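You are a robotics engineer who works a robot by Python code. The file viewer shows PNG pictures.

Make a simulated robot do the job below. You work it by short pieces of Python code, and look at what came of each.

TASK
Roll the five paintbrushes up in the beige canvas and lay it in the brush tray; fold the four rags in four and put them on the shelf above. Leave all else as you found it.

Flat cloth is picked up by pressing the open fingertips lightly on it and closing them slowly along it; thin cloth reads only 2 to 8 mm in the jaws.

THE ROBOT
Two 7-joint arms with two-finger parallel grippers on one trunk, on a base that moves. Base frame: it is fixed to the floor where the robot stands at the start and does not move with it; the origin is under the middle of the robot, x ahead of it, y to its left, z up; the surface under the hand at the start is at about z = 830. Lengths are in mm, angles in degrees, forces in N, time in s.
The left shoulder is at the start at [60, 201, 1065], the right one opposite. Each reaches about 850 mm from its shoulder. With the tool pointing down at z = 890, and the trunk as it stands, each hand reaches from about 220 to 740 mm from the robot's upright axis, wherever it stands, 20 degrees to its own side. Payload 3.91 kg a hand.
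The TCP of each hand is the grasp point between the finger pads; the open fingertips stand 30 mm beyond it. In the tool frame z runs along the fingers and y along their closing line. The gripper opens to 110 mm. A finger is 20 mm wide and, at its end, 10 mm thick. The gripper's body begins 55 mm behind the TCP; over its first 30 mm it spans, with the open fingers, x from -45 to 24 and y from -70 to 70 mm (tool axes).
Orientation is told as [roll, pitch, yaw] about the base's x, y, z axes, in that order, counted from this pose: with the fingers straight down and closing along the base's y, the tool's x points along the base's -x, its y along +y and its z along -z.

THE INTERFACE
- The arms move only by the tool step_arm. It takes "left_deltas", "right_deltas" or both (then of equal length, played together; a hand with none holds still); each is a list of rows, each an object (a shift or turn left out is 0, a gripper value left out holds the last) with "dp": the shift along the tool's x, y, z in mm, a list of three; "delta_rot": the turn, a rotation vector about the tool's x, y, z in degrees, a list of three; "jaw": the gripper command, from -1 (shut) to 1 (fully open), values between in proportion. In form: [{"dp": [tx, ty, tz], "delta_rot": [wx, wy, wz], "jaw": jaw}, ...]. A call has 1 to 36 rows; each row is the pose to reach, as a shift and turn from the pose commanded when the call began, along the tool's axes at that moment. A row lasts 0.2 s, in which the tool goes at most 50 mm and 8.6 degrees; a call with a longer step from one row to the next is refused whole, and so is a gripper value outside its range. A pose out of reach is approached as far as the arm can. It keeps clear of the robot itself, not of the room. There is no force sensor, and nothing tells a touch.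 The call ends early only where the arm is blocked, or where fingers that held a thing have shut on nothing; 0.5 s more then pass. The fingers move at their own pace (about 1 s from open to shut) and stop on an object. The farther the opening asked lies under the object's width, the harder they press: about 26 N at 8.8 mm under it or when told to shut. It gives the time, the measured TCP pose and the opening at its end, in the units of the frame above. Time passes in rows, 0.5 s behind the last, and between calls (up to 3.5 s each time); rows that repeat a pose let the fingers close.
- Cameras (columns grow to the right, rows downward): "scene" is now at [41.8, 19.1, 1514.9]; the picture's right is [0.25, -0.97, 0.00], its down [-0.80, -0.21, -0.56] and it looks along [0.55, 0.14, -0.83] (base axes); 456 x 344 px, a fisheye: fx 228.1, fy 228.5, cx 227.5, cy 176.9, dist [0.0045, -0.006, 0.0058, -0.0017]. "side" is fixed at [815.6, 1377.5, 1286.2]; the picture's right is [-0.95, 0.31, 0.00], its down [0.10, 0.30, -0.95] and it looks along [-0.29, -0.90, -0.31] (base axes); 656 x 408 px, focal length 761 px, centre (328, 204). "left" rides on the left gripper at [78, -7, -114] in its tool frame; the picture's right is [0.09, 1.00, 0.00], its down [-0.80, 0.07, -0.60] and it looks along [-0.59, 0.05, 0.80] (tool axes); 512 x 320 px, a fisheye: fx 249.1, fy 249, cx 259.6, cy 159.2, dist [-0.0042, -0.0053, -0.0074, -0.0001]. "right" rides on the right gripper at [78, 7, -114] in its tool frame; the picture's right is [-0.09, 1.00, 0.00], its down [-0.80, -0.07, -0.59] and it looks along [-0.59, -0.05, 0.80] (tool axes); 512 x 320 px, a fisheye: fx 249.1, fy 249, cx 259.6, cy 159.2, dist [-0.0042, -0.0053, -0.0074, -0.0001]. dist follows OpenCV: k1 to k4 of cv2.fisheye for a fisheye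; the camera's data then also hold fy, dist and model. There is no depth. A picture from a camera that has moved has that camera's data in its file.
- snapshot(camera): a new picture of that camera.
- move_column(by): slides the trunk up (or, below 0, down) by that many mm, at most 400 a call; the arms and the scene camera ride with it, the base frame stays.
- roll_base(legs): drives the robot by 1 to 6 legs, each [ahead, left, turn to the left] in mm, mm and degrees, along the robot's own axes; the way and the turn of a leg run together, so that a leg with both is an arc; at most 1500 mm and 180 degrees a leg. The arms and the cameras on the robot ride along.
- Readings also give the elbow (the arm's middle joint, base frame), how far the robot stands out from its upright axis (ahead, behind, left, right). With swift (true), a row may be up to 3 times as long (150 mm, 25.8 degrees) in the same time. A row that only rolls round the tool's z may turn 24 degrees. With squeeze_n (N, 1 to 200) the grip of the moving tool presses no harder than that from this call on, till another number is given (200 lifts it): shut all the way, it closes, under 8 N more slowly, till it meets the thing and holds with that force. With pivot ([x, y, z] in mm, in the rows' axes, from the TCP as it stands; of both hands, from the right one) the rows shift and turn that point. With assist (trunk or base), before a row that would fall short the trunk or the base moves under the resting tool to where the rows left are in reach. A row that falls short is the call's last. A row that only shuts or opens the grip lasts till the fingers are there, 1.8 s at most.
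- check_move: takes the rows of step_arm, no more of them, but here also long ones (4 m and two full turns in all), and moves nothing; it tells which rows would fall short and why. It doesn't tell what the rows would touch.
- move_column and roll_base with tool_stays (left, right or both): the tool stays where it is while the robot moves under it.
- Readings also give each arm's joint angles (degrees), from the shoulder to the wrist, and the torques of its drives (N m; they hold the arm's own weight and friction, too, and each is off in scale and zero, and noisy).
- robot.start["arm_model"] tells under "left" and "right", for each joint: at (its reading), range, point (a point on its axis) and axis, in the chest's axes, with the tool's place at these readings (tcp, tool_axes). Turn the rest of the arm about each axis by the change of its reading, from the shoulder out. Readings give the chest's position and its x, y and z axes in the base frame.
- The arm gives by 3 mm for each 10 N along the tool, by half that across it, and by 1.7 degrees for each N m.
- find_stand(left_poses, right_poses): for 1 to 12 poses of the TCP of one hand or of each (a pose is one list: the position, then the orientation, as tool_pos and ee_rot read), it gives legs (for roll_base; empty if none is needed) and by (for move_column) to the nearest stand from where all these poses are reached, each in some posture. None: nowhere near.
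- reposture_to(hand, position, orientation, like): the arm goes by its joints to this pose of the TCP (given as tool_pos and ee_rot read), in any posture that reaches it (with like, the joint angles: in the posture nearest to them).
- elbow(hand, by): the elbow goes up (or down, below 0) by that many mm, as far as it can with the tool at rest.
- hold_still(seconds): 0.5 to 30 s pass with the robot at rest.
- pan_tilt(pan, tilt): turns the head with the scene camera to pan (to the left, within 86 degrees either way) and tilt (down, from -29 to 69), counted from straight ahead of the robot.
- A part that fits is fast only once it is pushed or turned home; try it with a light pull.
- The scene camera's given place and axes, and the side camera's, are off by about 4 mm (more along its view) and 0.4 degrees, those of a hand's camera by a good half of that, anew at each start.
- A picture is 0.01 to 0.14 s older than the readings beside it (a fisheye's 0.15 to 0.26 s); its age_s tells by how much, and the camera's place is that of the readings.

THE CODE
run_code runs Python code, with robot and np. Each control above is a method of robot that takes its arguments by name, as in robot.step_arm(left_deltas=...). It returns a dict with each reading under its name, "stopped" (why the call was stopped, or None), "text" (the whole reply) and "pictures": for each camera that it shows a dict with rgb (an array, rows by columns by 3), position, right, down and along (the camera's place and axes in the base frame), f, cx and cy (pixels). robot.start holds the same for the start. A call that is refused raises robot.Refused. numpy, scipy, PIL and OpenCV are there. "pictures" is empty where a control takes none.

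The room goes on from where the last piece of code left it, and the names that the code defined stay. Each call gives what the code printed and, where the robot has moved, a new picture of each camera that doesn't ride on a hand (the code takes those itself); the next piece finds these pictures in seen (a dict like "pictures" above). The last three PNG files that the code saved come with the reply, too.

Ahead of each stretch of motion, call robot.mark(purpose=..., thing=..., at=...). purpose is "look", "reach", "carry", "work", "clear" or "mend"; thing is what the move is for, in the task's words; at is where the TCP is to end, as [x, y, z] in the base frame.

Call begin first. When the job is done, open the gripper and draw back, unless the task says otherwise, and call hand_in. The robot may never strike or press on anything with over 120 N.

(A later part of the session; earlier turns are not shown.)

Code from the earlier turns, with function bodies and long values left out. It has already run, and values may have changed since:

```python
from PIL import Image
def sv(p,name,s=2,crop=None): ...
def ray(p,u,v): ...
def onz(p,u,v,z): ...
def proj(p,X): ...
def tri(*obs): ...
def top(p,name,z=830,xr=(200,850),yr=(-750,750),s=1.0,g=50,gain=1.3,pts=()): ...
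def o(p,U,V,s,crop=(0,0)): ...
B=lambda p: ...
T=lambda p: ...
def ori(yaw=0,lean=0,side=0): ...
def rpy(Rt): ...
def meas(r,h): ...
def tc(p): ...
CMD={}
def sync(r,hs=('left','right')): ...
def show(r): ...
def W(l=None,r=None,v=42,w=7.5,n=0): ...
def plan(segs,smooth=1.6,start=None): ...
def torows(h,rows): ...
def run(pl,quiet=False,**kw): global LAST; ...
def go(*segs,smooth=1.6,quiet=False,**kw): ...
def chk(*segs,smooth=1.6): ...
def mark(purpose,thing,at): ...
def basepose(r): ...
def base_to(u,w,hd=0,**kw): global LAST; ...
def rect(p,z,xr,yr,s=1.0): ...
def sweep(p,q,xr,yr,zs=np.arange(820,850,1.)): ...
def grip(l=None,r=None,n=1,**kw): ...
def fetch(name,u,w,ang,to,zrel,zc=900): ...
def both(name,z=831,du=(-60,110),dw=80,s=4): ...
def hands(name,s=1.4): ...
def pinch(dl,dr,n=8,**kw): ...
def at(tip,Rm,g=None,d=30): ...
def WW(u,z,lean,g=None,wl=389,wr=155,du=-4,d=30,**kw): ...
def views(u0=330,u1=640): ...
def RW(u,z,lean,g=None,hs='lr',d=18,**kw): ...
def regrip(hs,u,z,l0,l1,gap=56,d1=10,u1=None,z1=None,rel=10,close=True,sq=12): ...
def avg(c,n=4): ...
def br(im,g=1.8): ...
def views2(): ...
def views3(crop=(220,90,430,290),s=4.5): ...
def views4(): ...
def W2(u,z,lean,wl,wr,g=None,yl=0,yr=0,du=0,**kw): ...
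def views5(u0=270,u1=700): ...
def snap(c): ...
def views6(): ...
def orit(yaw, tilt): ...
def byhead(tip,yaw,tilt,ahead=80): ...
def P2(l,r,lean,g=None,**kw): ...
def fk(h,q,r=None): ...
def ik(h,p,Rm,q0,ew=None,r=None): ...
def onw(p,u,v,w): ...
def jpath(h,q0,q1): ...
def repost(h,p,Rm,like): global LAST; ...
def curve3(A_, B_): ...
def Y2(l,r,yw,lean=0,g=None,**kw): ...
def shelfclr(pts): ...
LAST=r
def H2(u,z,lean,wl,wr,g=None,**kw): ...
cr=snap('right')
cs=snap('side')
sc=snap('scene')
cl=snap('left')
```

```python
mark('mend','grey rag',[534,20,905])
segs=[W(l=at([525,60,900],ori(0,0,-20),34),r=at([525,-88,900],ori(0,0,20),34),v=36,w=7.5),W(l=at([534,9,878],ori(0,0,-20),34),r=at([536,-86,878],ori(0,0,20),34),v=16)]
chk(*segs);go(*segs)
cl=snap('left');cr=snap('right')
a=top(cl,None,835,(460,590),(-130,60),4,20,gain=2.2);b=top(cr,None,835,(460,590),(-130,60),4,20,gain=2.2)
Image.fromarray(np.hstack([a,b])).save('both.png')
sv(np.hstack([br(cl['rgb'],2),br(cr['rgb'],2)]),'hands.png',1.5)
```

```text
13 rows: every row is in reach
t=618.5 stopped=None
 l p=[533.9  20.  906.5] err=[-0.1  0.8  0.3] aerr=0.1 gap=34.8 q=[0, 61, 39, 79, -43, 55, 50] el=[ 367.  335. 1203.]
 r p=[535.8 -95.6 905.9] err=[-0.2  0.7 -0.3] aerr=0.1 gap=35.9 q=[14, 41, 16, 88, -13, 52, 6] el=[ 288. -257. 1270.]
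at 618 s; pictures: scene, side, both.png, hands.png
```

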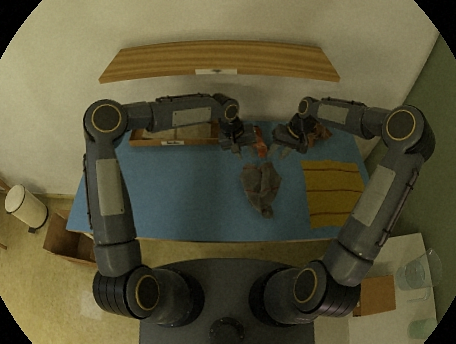

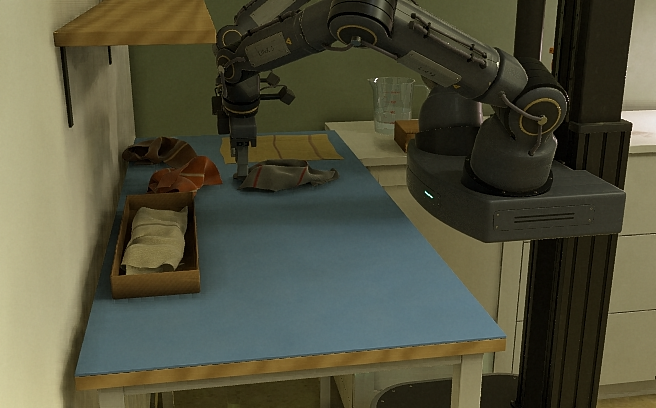

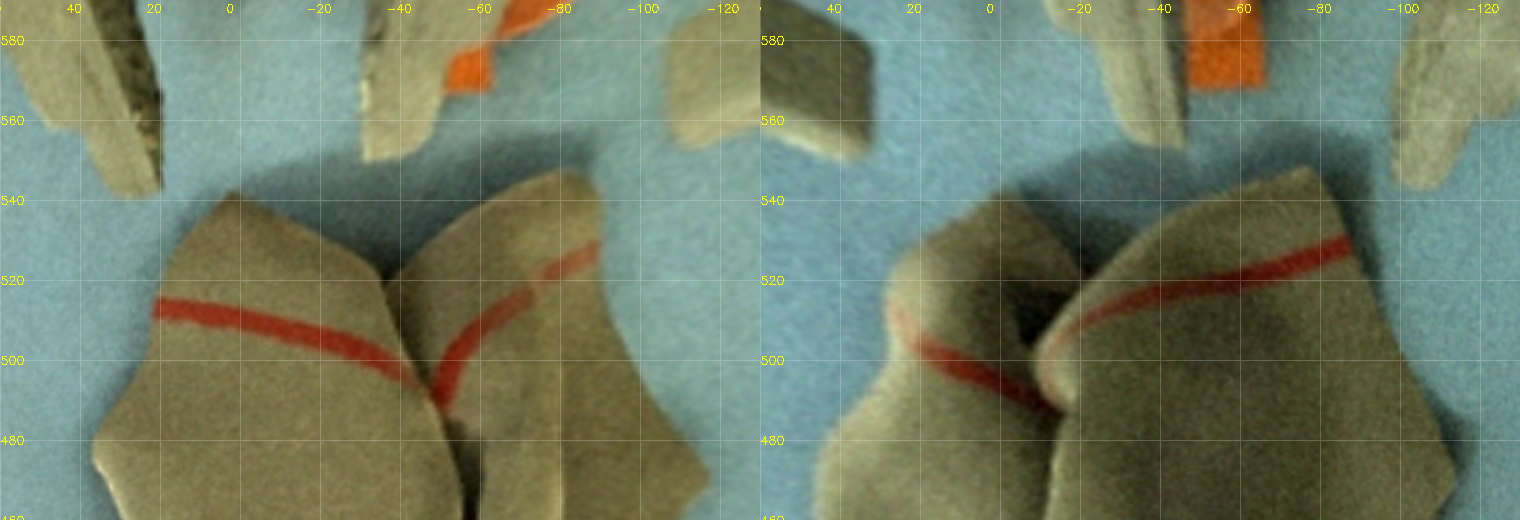

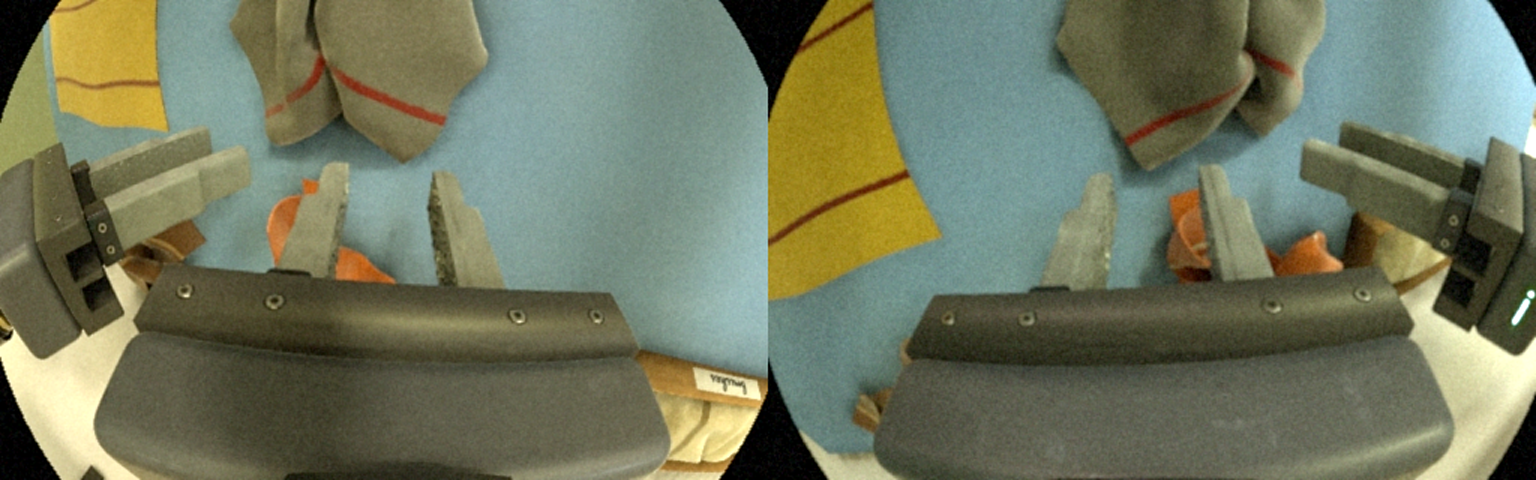

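```python
mark('mend','grey rag',[532,16,863])
segs=[W(l=at([532,6,858],ori(0,0,-25),34),r=at([536,-79,858],ori(0,0,25),34),v=12),W(l=at([531.5,3,841.5],ori(0,0,-25),34),r=at([535.5,-76,841.5],ori(0,0,25),34),v=8)]
chk(*segs);go(*segs,quiet=True)
pinch([0,0,-6.5],[0,0,-6.5],n=6)
go(W(l=at([525,50,885],ori(0,0,-8)),r=at([527,-110,885],ori(0,0,8)),v=16,w=5))
hands('hands.png')
top(snap('scene'),'top.png',850,(280,620),(-250,200),3,50,gain=1.8)
```

```text
6 rows: every row is in reach
t=626.7 stopped=None
 l p=[531.5  16.5 862.3] err=[-0.   0.8  0.1] aerr=0.3 gap=1.8 q=[4, 66, 40, 82, -45, 47, 49] el=[ 378.  348. 1172.]
 r p=[535.1 -88.1 863.1] err=[-0.4  0.5  0.9] aerr=0.4 gap=0.0 q=[19, 47, 19, 89, -12, 46, 2] el=[ 305. -275. 1239.]
t=628.3 stopped=None
 l p=[525.1  55.  915. ] err=[0.1 0.8 0.3] aerr=0.1 gap=1.8 q=[-4, 58, 35, 80, -45, 63, 53] el=[ 354.  325. 1228.]
 r p=[ 527.  -113.7  914.8] err=[-0.   0.5  0.1] aerr=0.2 gap=0.0 q=[6, 38, 9, 90, -22, 54, 15] el=[ 279. -232. 1292.]
at 628 s; pictures: scene, side, hands.png, top.png
```

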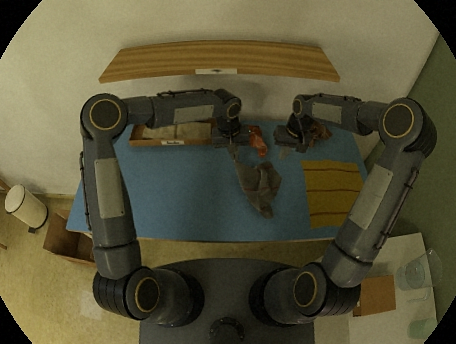

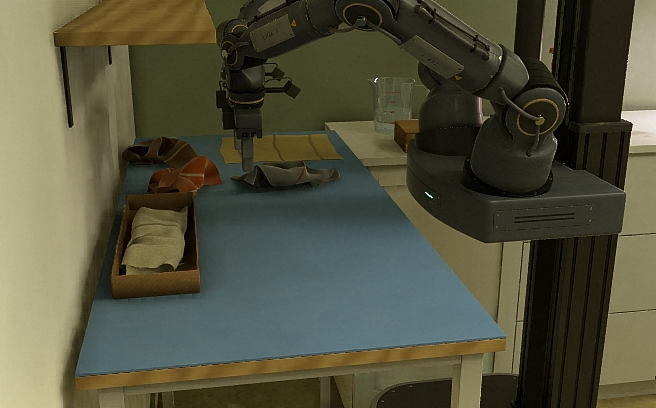

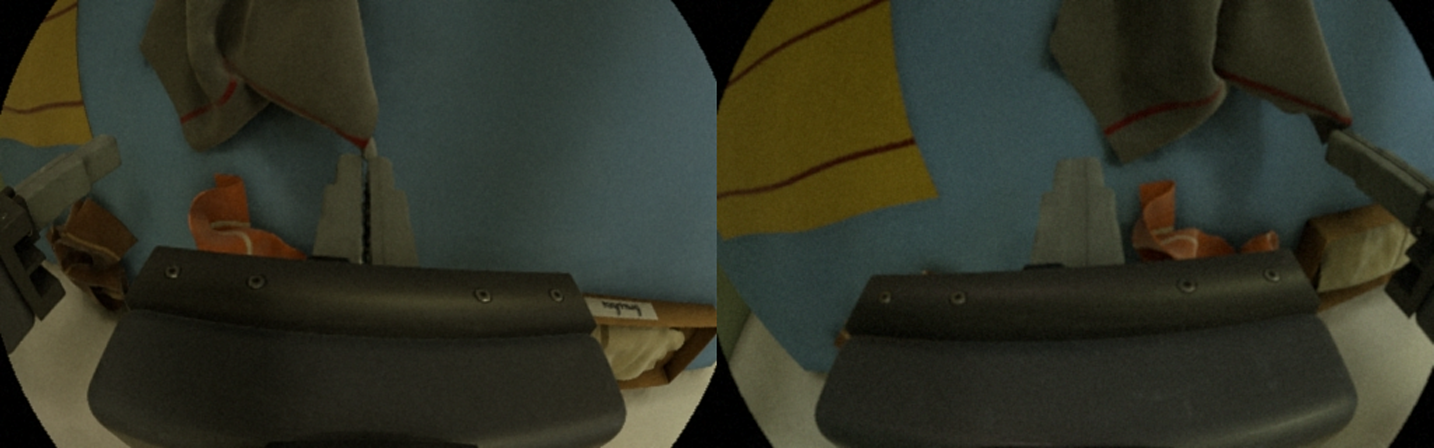

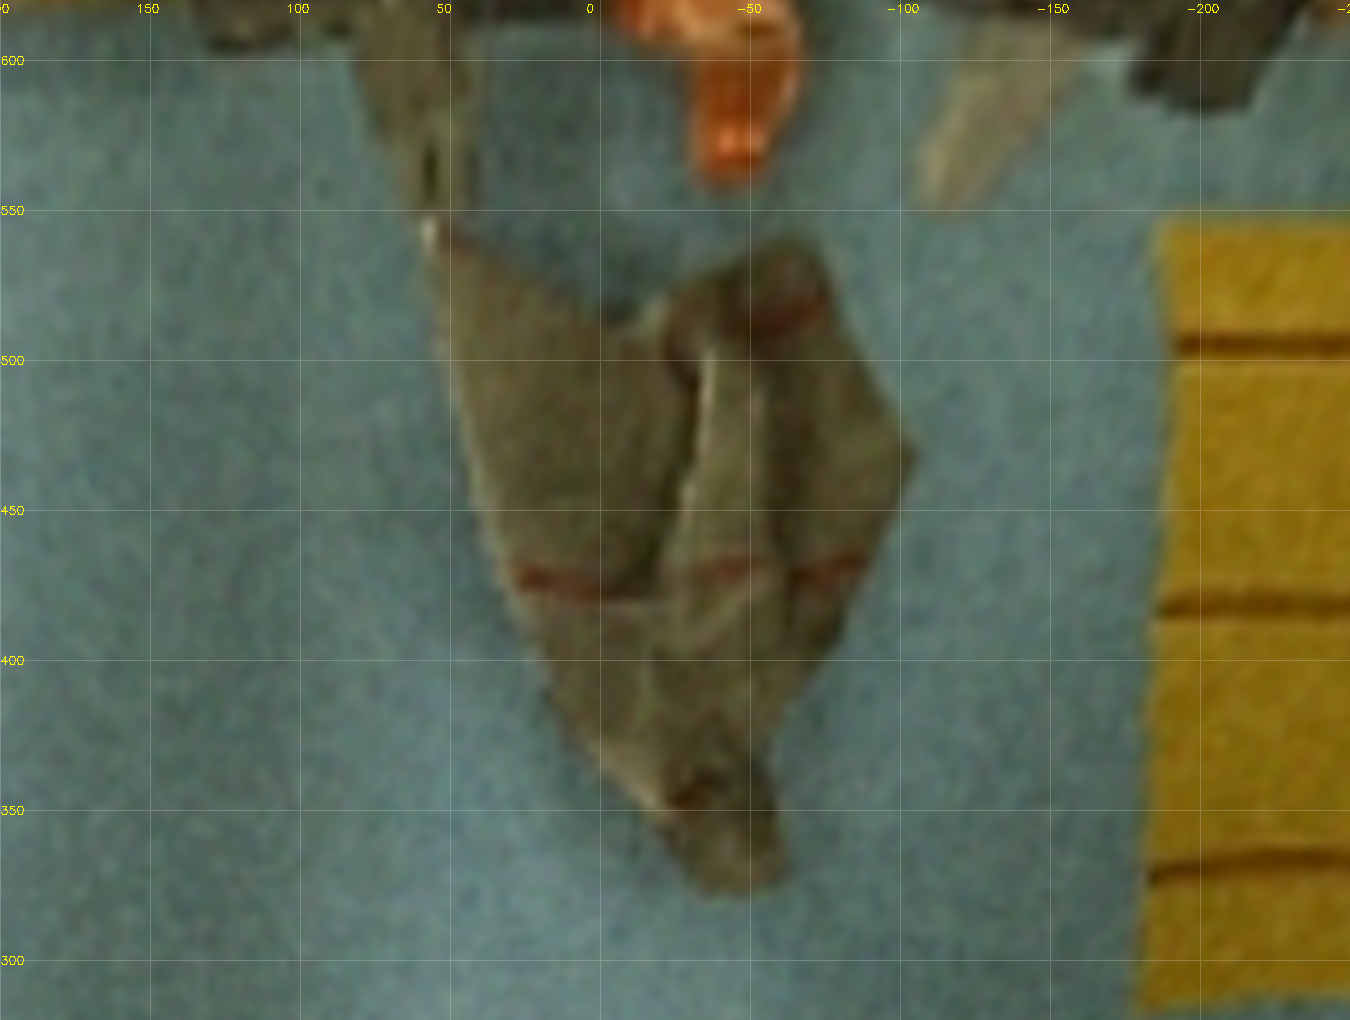

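```python
mark('mend','grey rag',[524,-68,885])
go(W(l=at([525,85,885],ori(0,0,-8)),r=([524,-72,900],ori(0),36),v=14))
cr=snap('right');top(cr,'top.png',833,(460,590),(-130,10),6,10,gain=2.2,pts=[CMD['right'][0]])
```

```text
t=629.9 stopped=None
 l p=[525.   90.7 914.5] err=[-0.   1.5 -0.2] aerr=0.2 gap=1.8 q=[1, 55, 36, 84, -46, 62, 51] el=[ 347.  352. 1232.]
 r p=[523.3 -71.3 899.8] err=[-0.7  0.7 -0.2] aerr=0.2 gap=35.6 q=[-5, 42, 4, 91, -29, 54, 27] el=[ 298. -187. 1291.]
at 630 s; pictures: scene, side, top.png
```

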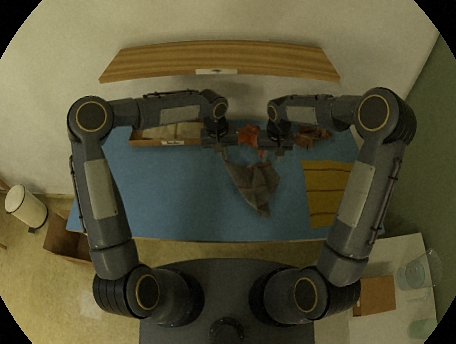

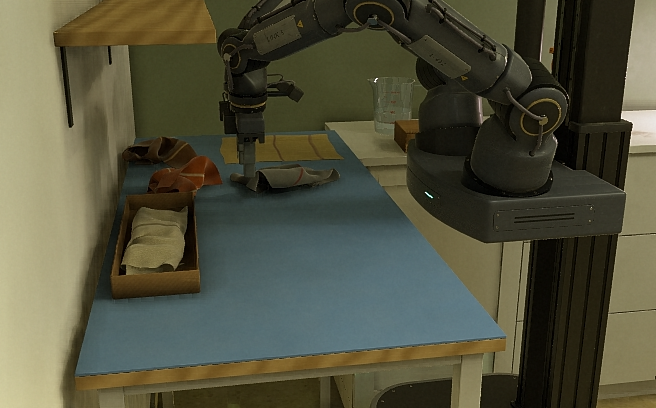

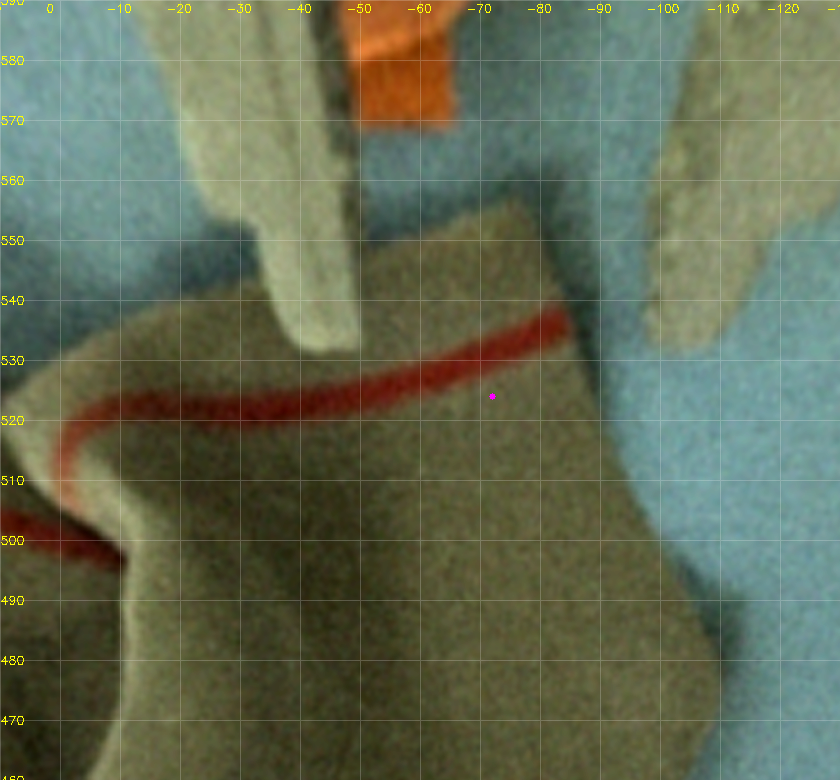

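```python
mark('mend','grey rag',[535,-62,859])
go(W(r=([536,-64,880],ori(12),36),v=12),W(r=([536,-64,859],ori(12),36),v=7),quiet=True)
pinch(None,[-1,6,0],n=7)
cr=snap('right');sv(br(cr['rgb'],2),'r.png',2)
```

```text
t=635.0 stopped=None
 l p=[524.9  90.4 914.8] err=[-0.1  1.3  0.1] aerr=0.1 gap=1.8 q=[0, 55, 36, 84, -46, 62, 51] el=[ 347.  352. 1232.]
 r p=[535.3 -57.6 862.1] err=[0.3 0.4 3.1] aerr=0.4 gap=2.6 q=[-4, 49, 6, 88, -32, 50, 19] el=[ 323. -179. 1266.]
at 635 s; pictures: scene, side, r.png
```

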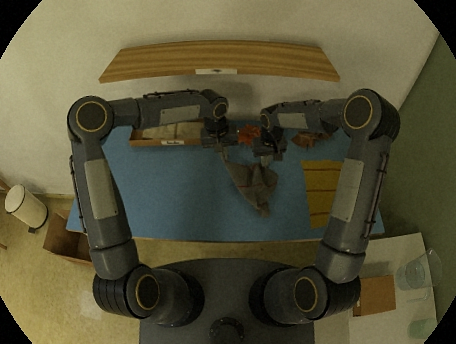

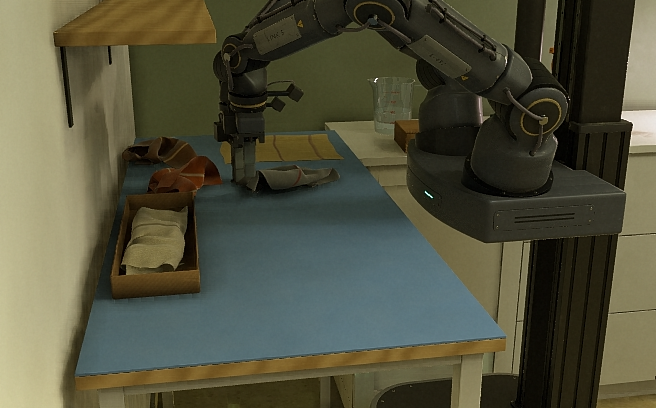

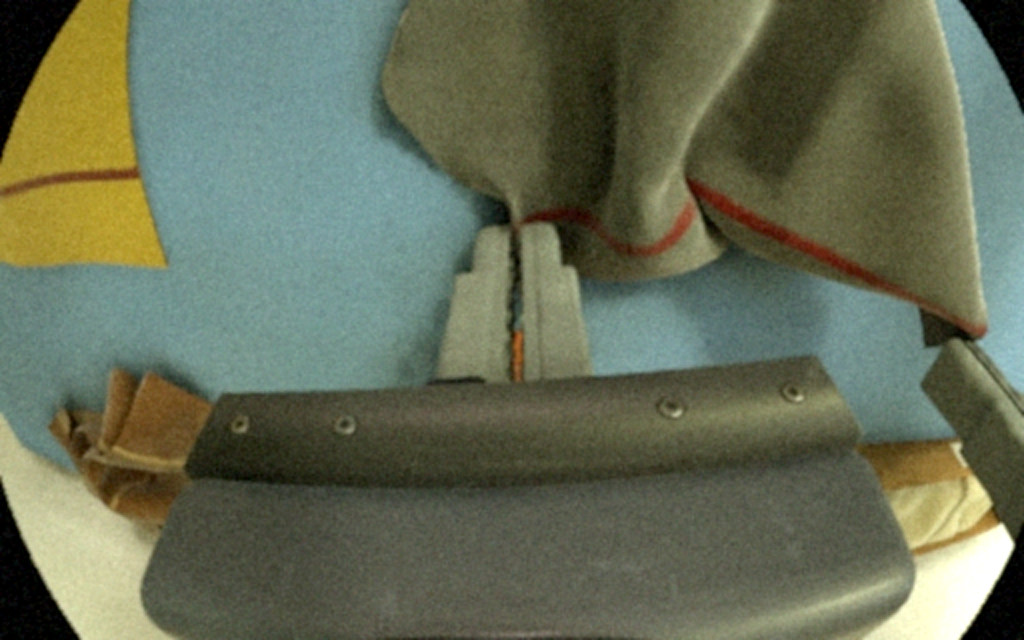

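```python
sc=snap('scene');sd=snap('side')
top(sc,'a.png',831,(200,800),(-500,400),1.3,50)
sv(sd['rgb'],'b.png',1.8)
hands('c.png')
show(LAST)
```

```text
t=635.0 stopped=None
 l p=[524.9  90.4 914.8] err=[-0.1  1.3  0.1] aerr=0.1 gap=1.8 q=[0, 55, 36, 84, -46, 62, 51] el=[ 347.  352. 1232.]
 r p=[535.3 -57.6 862.1] err=[0.3 0.4 3.1] aerr=0.4 gap=2.6 q=[-4, 49, 6, 88, -32, 50, 19] el=[ 323. -179. 1266.]
at 635 s; pictures: a.png, b.png, c.png
```

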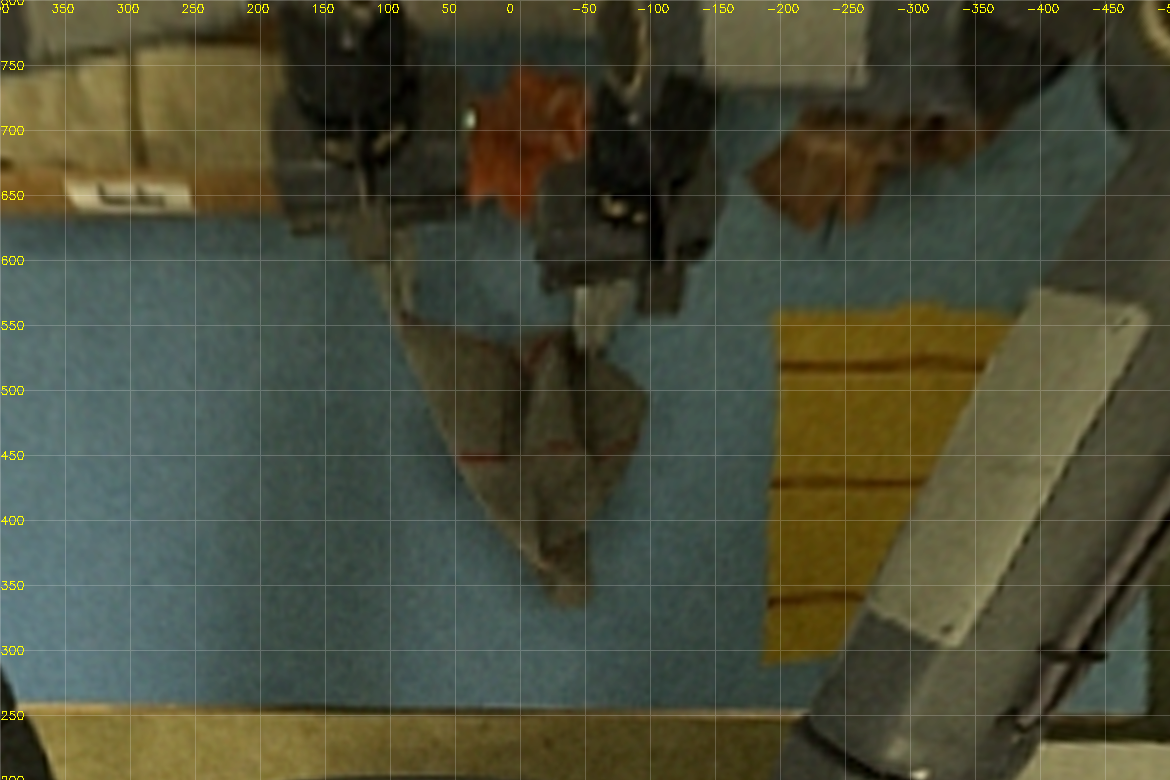

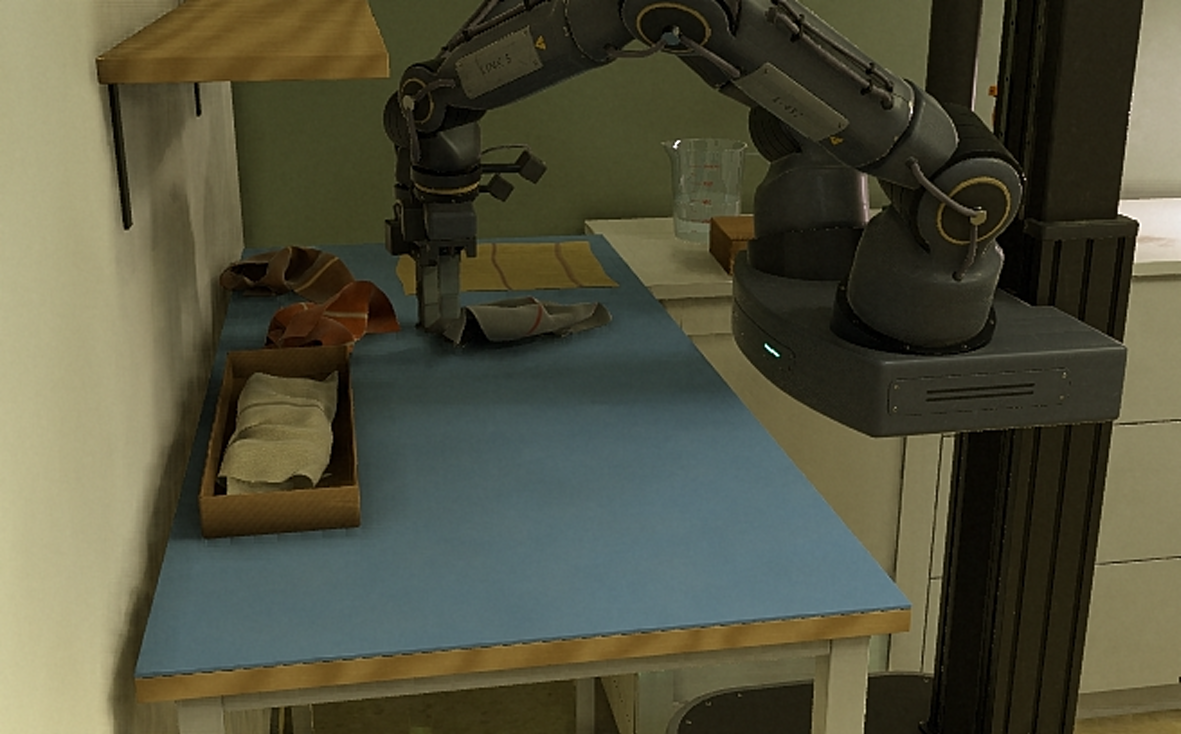

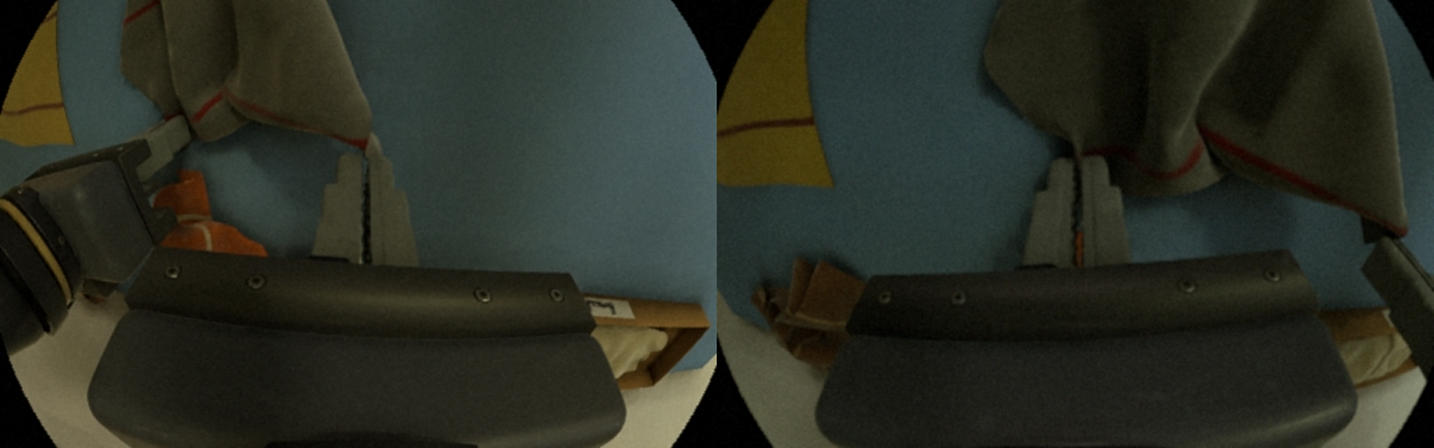

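```python
mark('mend','grey rag',[330,70,1140])
go(P2([515,100,905],[520,-60,890],0),P2([440,145,1010],[440,-35,1010],0),P2([330,165,1115],[330,-25,1115],-10))
sc=snap('scene');sd=snap('side')
sv(sc['rgb'],'a.png',2.5)
sv(sd['rgb'],'b.png',1.8)
hands('c.png')
```

```text
t=637.8 stopped=None
 l p=[ 323.8  166.5 1144.7] err=[-1.   1.5  0.2] aerr=0.1 gap=1.8 q=[3, 2, 48, 108, -23, 79, 49] el=[  79.  399. 1368.]
 r p=[ 324.2  -24.1 1144.3] err=[-0.6  0.9 -0.2] aerr=0.4 gap=2.6 q=[-26, -2, 15, 109, -21, 79, 45] el=[  63. -240. 1367.]
at 641 s; pictures: scene, side, a.png, b.png, c.png
```

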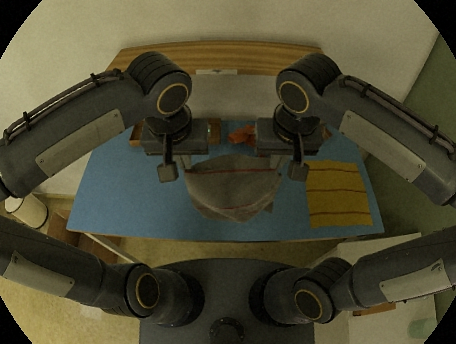

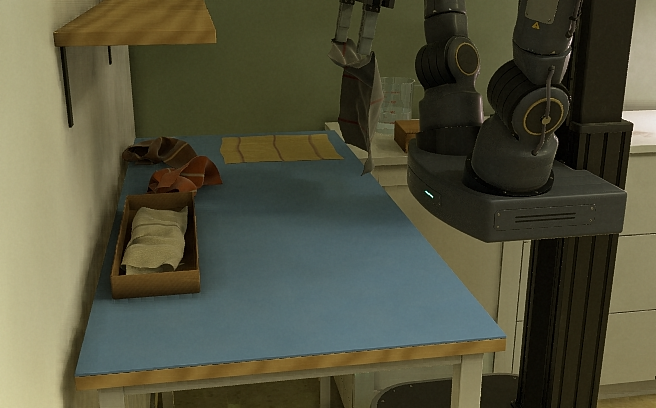

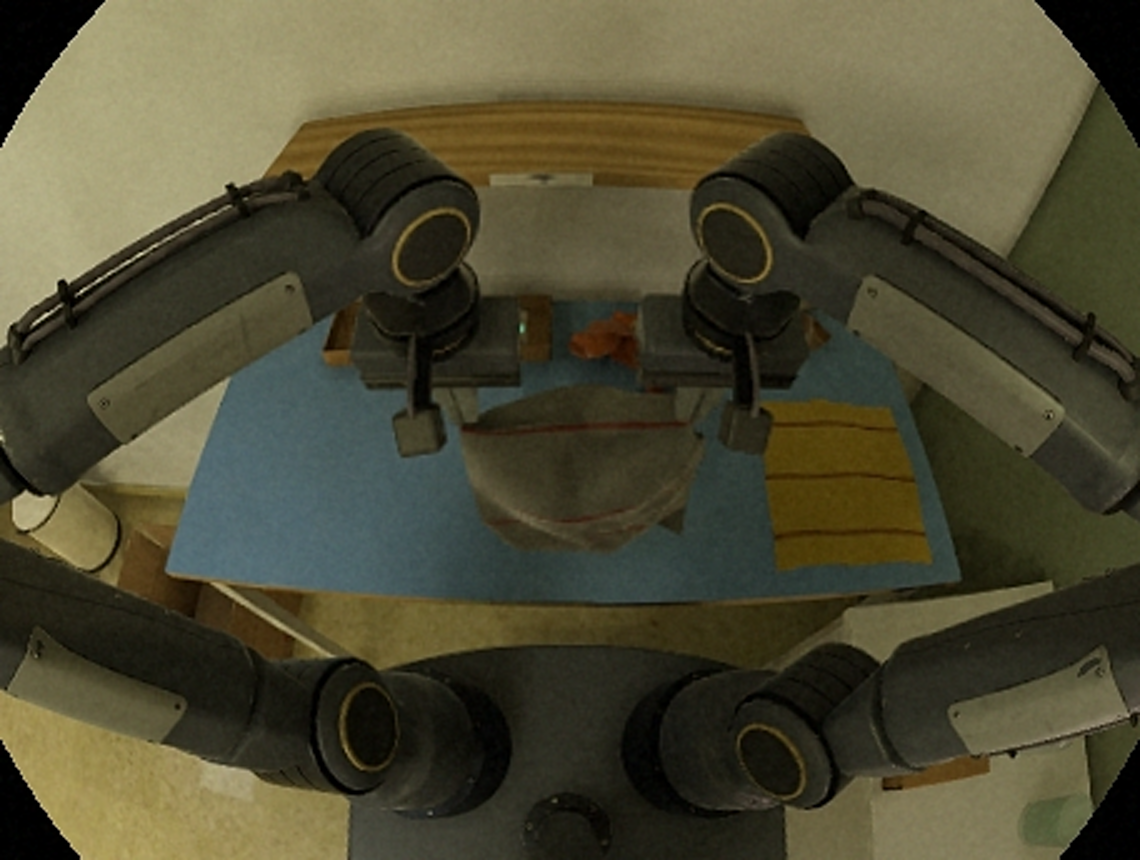

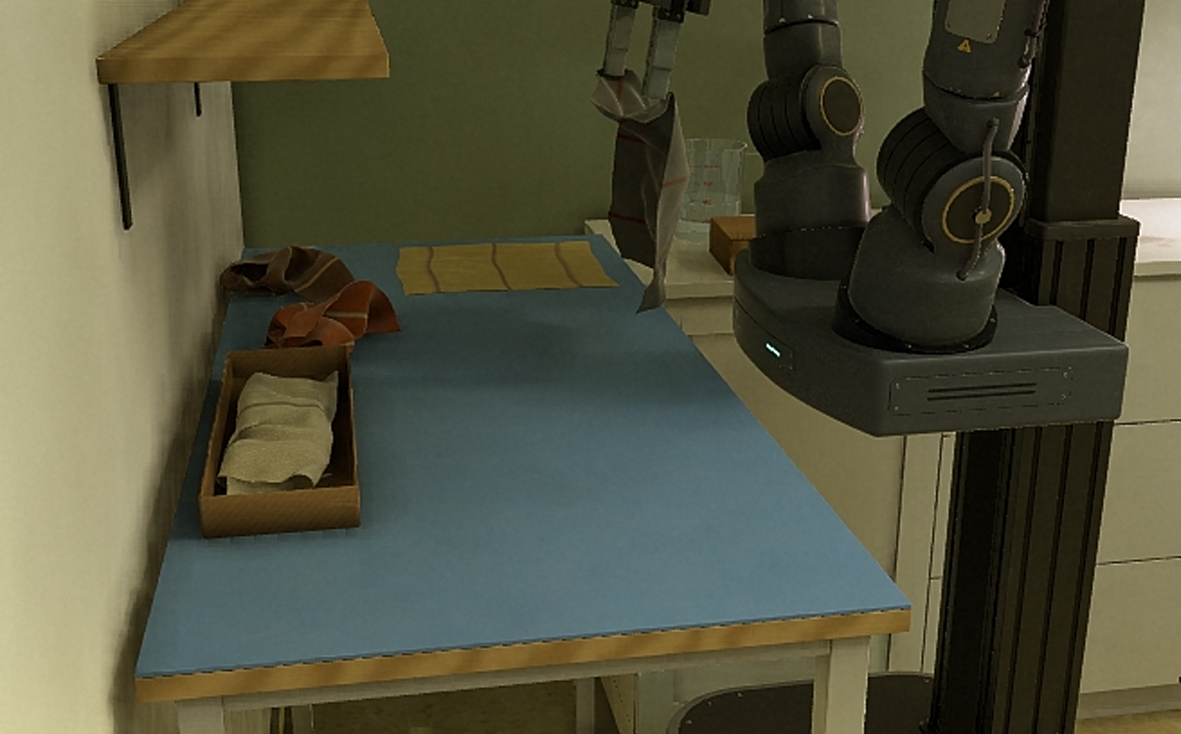

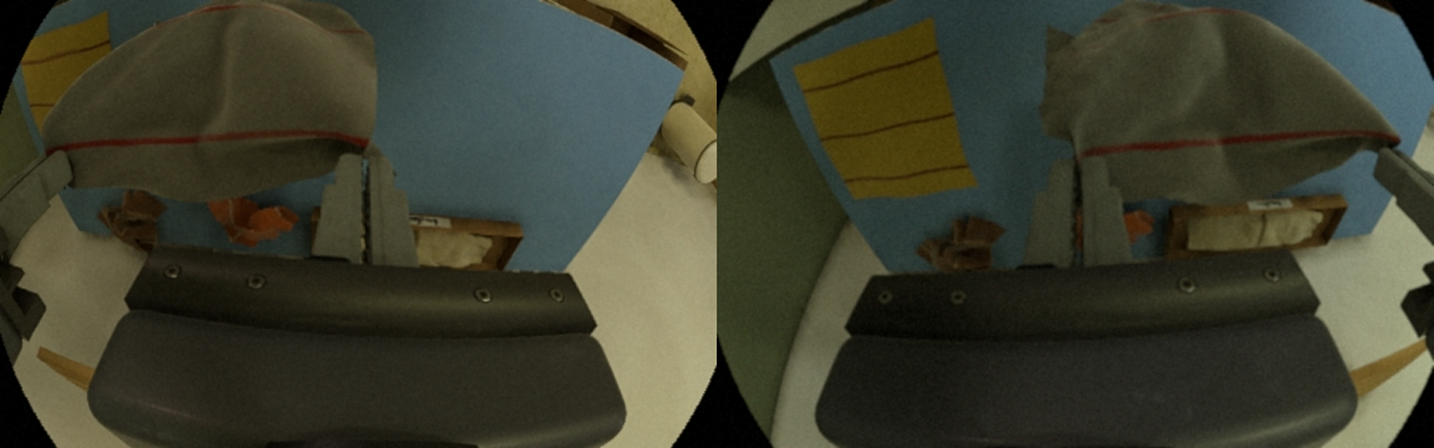

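```python
sv(br(snap('scene')) if False else np.clip(sc['rgb']*1.6,0,255).astype(np.uint8),'a.png',8,(170,145,300,235))
sv(np.clip(sd['rgb']*1.6,0,255).astype(np.uint8),'b.png',5,(300,10,420,195))
l_=snap('left');r_=snap('right')
sv(np.clip(np.hstack([l_['rgb'][0:170,0:300],r_['rgb'][0:170,212:512]])*1.7,0,255).astype(np.uint8),'c.png',2.8)
```

```text
at 642 s; pictures: a.png, b.png, c.png
```

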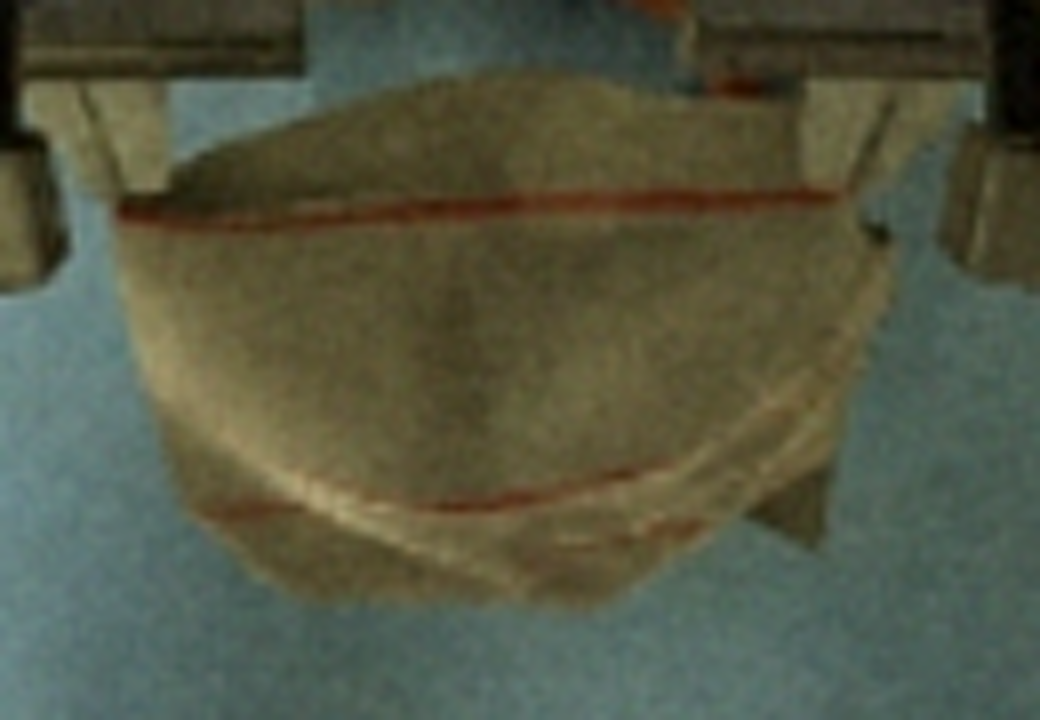

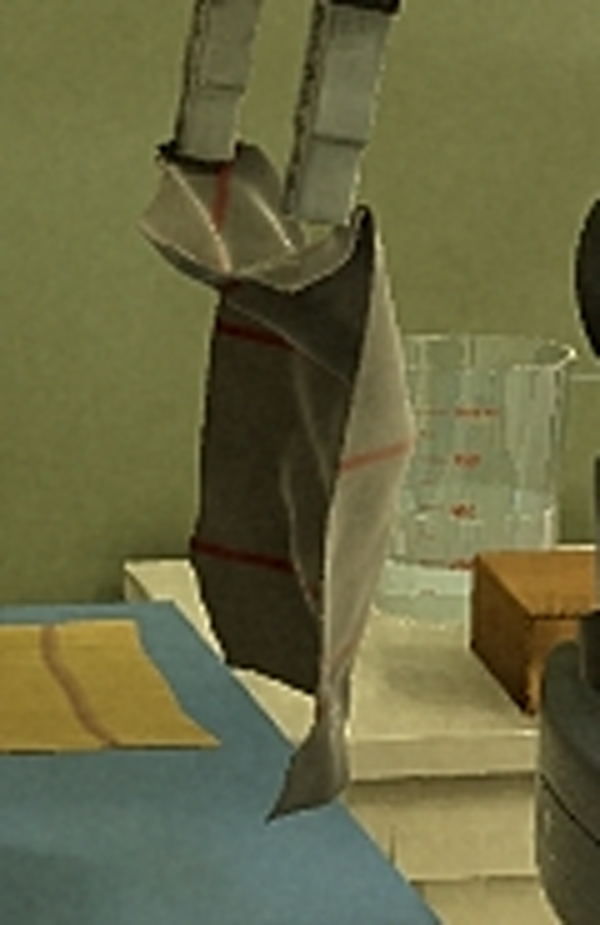

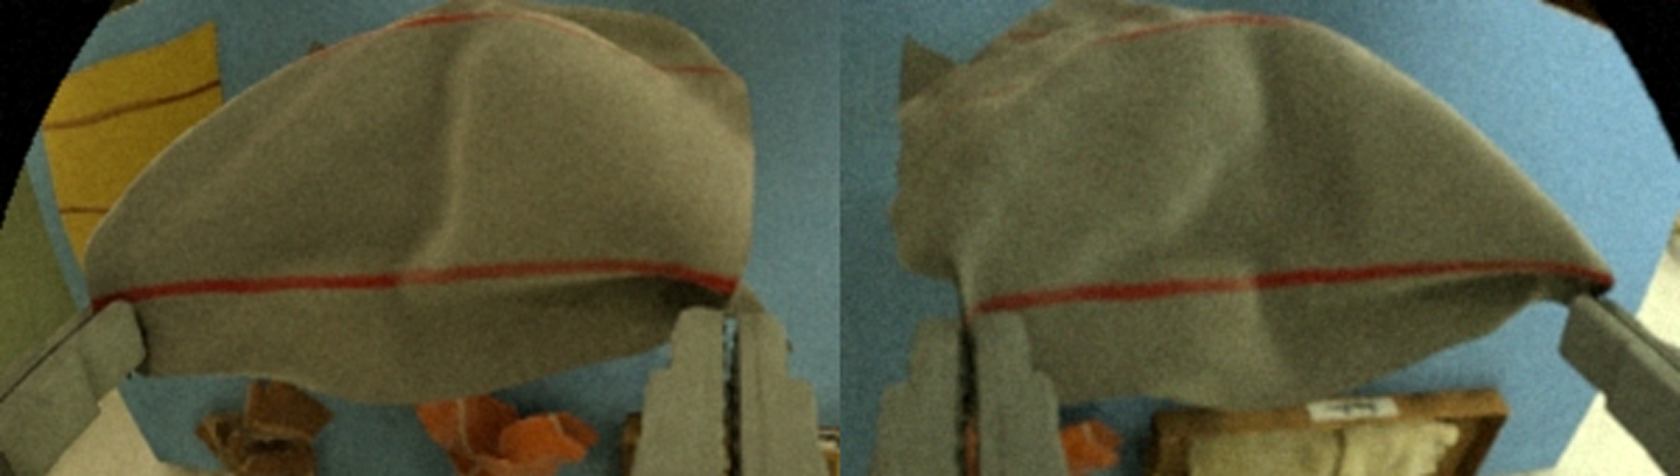

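```python
print('br corner',tri(o(sc,820,548,8,(170,145)),o(sd,225,662,5,(300,10))))
print('br corner2',tri(o(r_,905-840,40,2.8,(212,0)),o(sd,225,662,5,(300,10))))
print('stripe mid',tri(o(r_,1240-840,280,2.8,(212,0)),o(l_,410,277,2.8,(0,0))))
print('mid stripe bulge',tri(o(r_,1255-840,20,2.8,(212,0)),o(l_,470,15,2.8,(0,0))))
print('left edge at mid stripe',tri(o(sc,195,515,8,(170,145)),o(sd,342,467,5,(300,10))))
for w_ in (100,140,180): print(onw(*o(sd,270,820,5,(300,10)),w_) if False else None)
```

```text
br corner (array([311.9, -46.7, 908.3]), [[-0.0, 0.0], [-0.0, -0.0]])
br corner2 (array([306. , -51.6, 905.6]), [[-0.6, 3.3], [2.2, 0.5]])
stripe mid (array([ 349.9,   61.6, 1061.2]), [[-0.0, -0.5], [-0.0, 0.5]])
mid stripe bulge (array([ 272.8,   75.4, 1016.7]), [[-0.0, -0.6], [-0.0, 0.6]])
left edge at mid stripe (array([ 294.5,  153.9, 1019.9]), [[2.5, -7.8], [10.0, 4.1]])
None
None
None
at 642 s; pictures: none, as the robot has not moved
```

```python
for U,V,w_ in [(226,275,62),(226,170,-24),(363,210,165),(342,467,165),(270,820,150),(270,820,180),(410,445,75)]:
    print((U,V),onw(*o(sd,U,V,5,(300,10)),w_).round())
print(proj(sd,np.array([330,166,1115.])),proj(sd,np.array([330,-24,1115.])))
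```

```text
(226, 275) [ 336.   62. 1084.]
(226, 170) [ 318.  -24. 1113.]
(363, 210) [ 310.  165. 1120.]
(342, 467) [ 316.  165. 1030.]
(270, 820) [337. 150. 897.]
(270, 820) [344. 180. 906.]
(410, 445) [ 267.   75. 1020.]
[361.0970959   55.07056778] [338.77402654  42.81405904]
at 642 s; pictures: none, as the robot has not moved
```

```python
segs=[P2([245,173,1085],[245,-33,1085],5,v=25)]
chk(*segs,P2([245,173,990],[245,-33,990],5))
```

```text
8 rows: every row is in reach
at 642 s; pictures: scene, side
```

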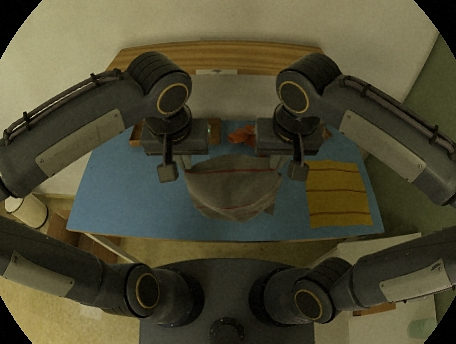

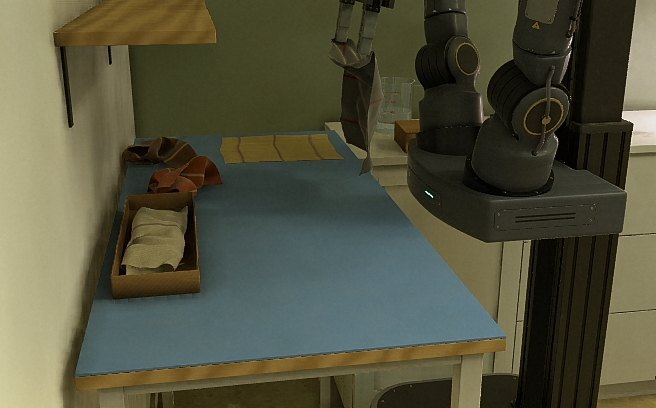

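```python
mark('mend','grey rag',[248,70,1100])
go(P2([245,173,1072],[245,-33,1072],5,v=25))
sc=snap('scene');sd=snap('side')
sv(np.clip(sc['rgb']*1.6,0,255).astype(np.uint8),'a.png',6,(150,150,320,290))
sv(np.clip(sd['rgb']*1.6,0,255).astype(np.uint8),'b.png',4.5,(330,40,480,235))
hands('c.png')
```

```text
t=644.7 stopped=None
 l p=[ 247.8  173.4 1101.6] err=[ 0.2  0.4 -0.3] aerr=0.1 gap=1.8 q=[3, -2, 46, 117, -9, 82, 46] el=[  56.  397. 1368.]
 r p=[ 247.4  -32.4 1101.3] err=[-0.2  0.6 -0.6] aerr=0.2 gap=2.6 q=[-25, -5, 15, 119, -10, 83, 44] el=[  46. -247. 1363.]
at 645 s; pictures: scene, side, a.png, b.png, c.png
```

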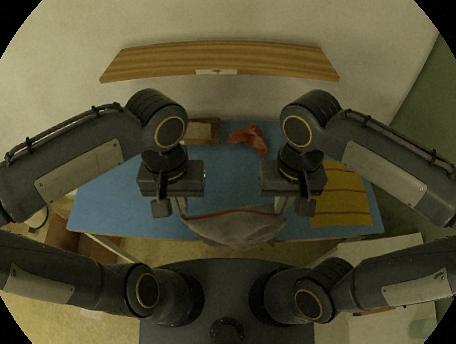

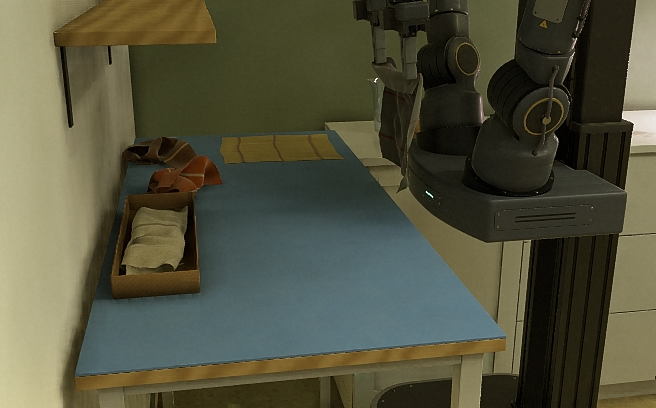

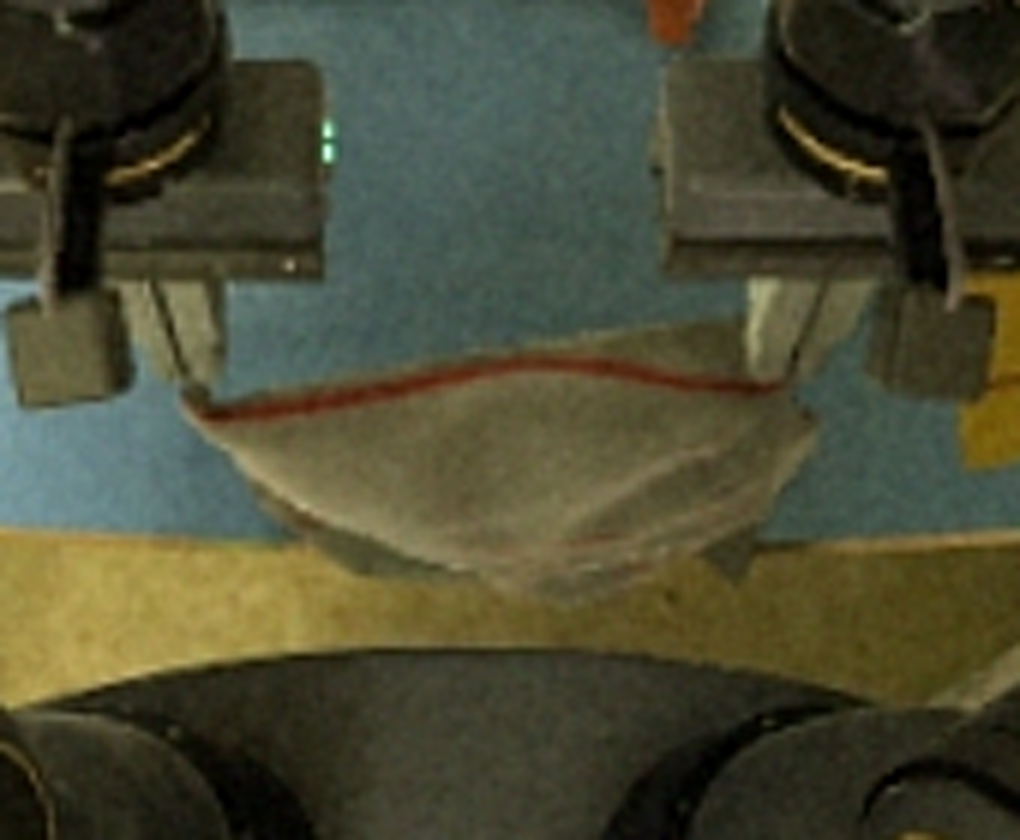

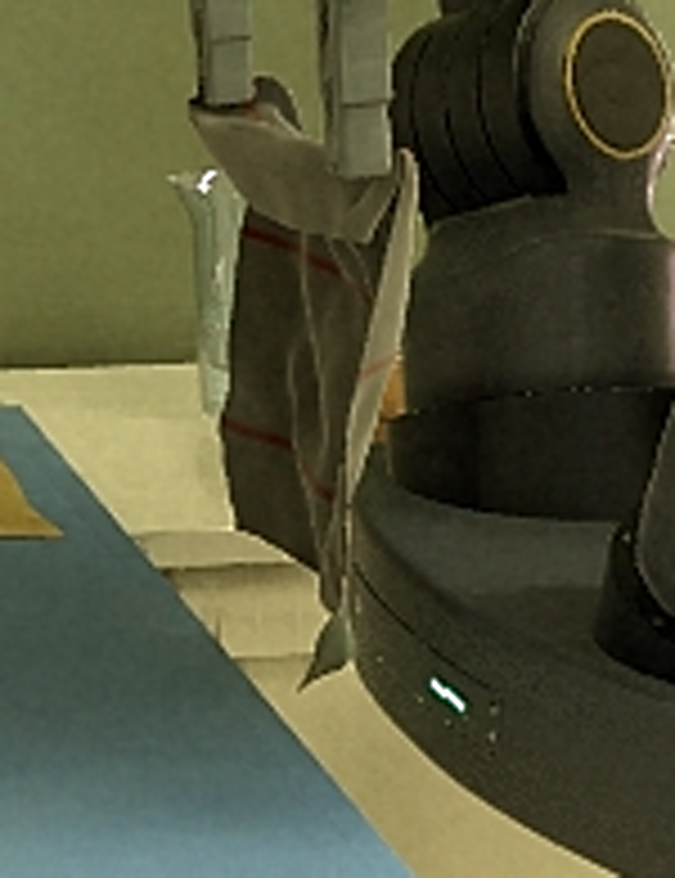

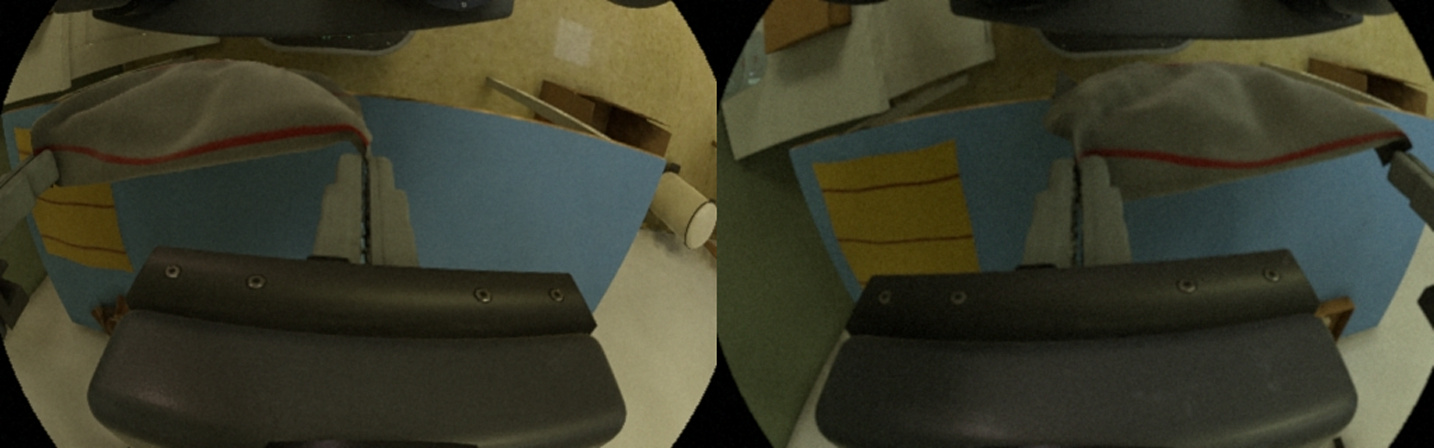

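```python
mark('mend','grey rag',[490,70,915])
segs=[P2([245,174,935],[245,-34,935],5,v=35),P2([290,174,895],[290,-34,895],0,v=28),P2([400,174,888],[400,-34,888],-15,v=28),P2([500,174,888],[500,-34,888],-22,v=28)]
chk(*segs)
go(*segs)
sc=snap('scene');sd=snap('side')
top(sc,'a.png',831,(220,620),(-150,300),2.4,50,gain=1.6)
sv(np.clip(sd['rgb']*1.6,0,255).astype(np.uint8),'b.png',5,(220,110,420,235))
hands('c.png')
```

```text
15 rows: every row is in reach
t=648.7 stopped=None
 l p=[489.  174.5 915.7] err=[ 0.2  0.5 -0.1] aerr=0.1 gap=1.8 q=[-2, 37, 22, 113, -72, 40, 75] el=[ 272.  370. 1308.]
 r p=[489.1 -33.2 915.7] err=[ 0.3  0.8 -0.1] aerr=0.2 gap=2.6 q=[-20, 33, -4, 114, -56, 27, 62] el=[ 243. -160. 1339.]
at 649 s; pictures: scene, side, a.png, b.png, c.png
```

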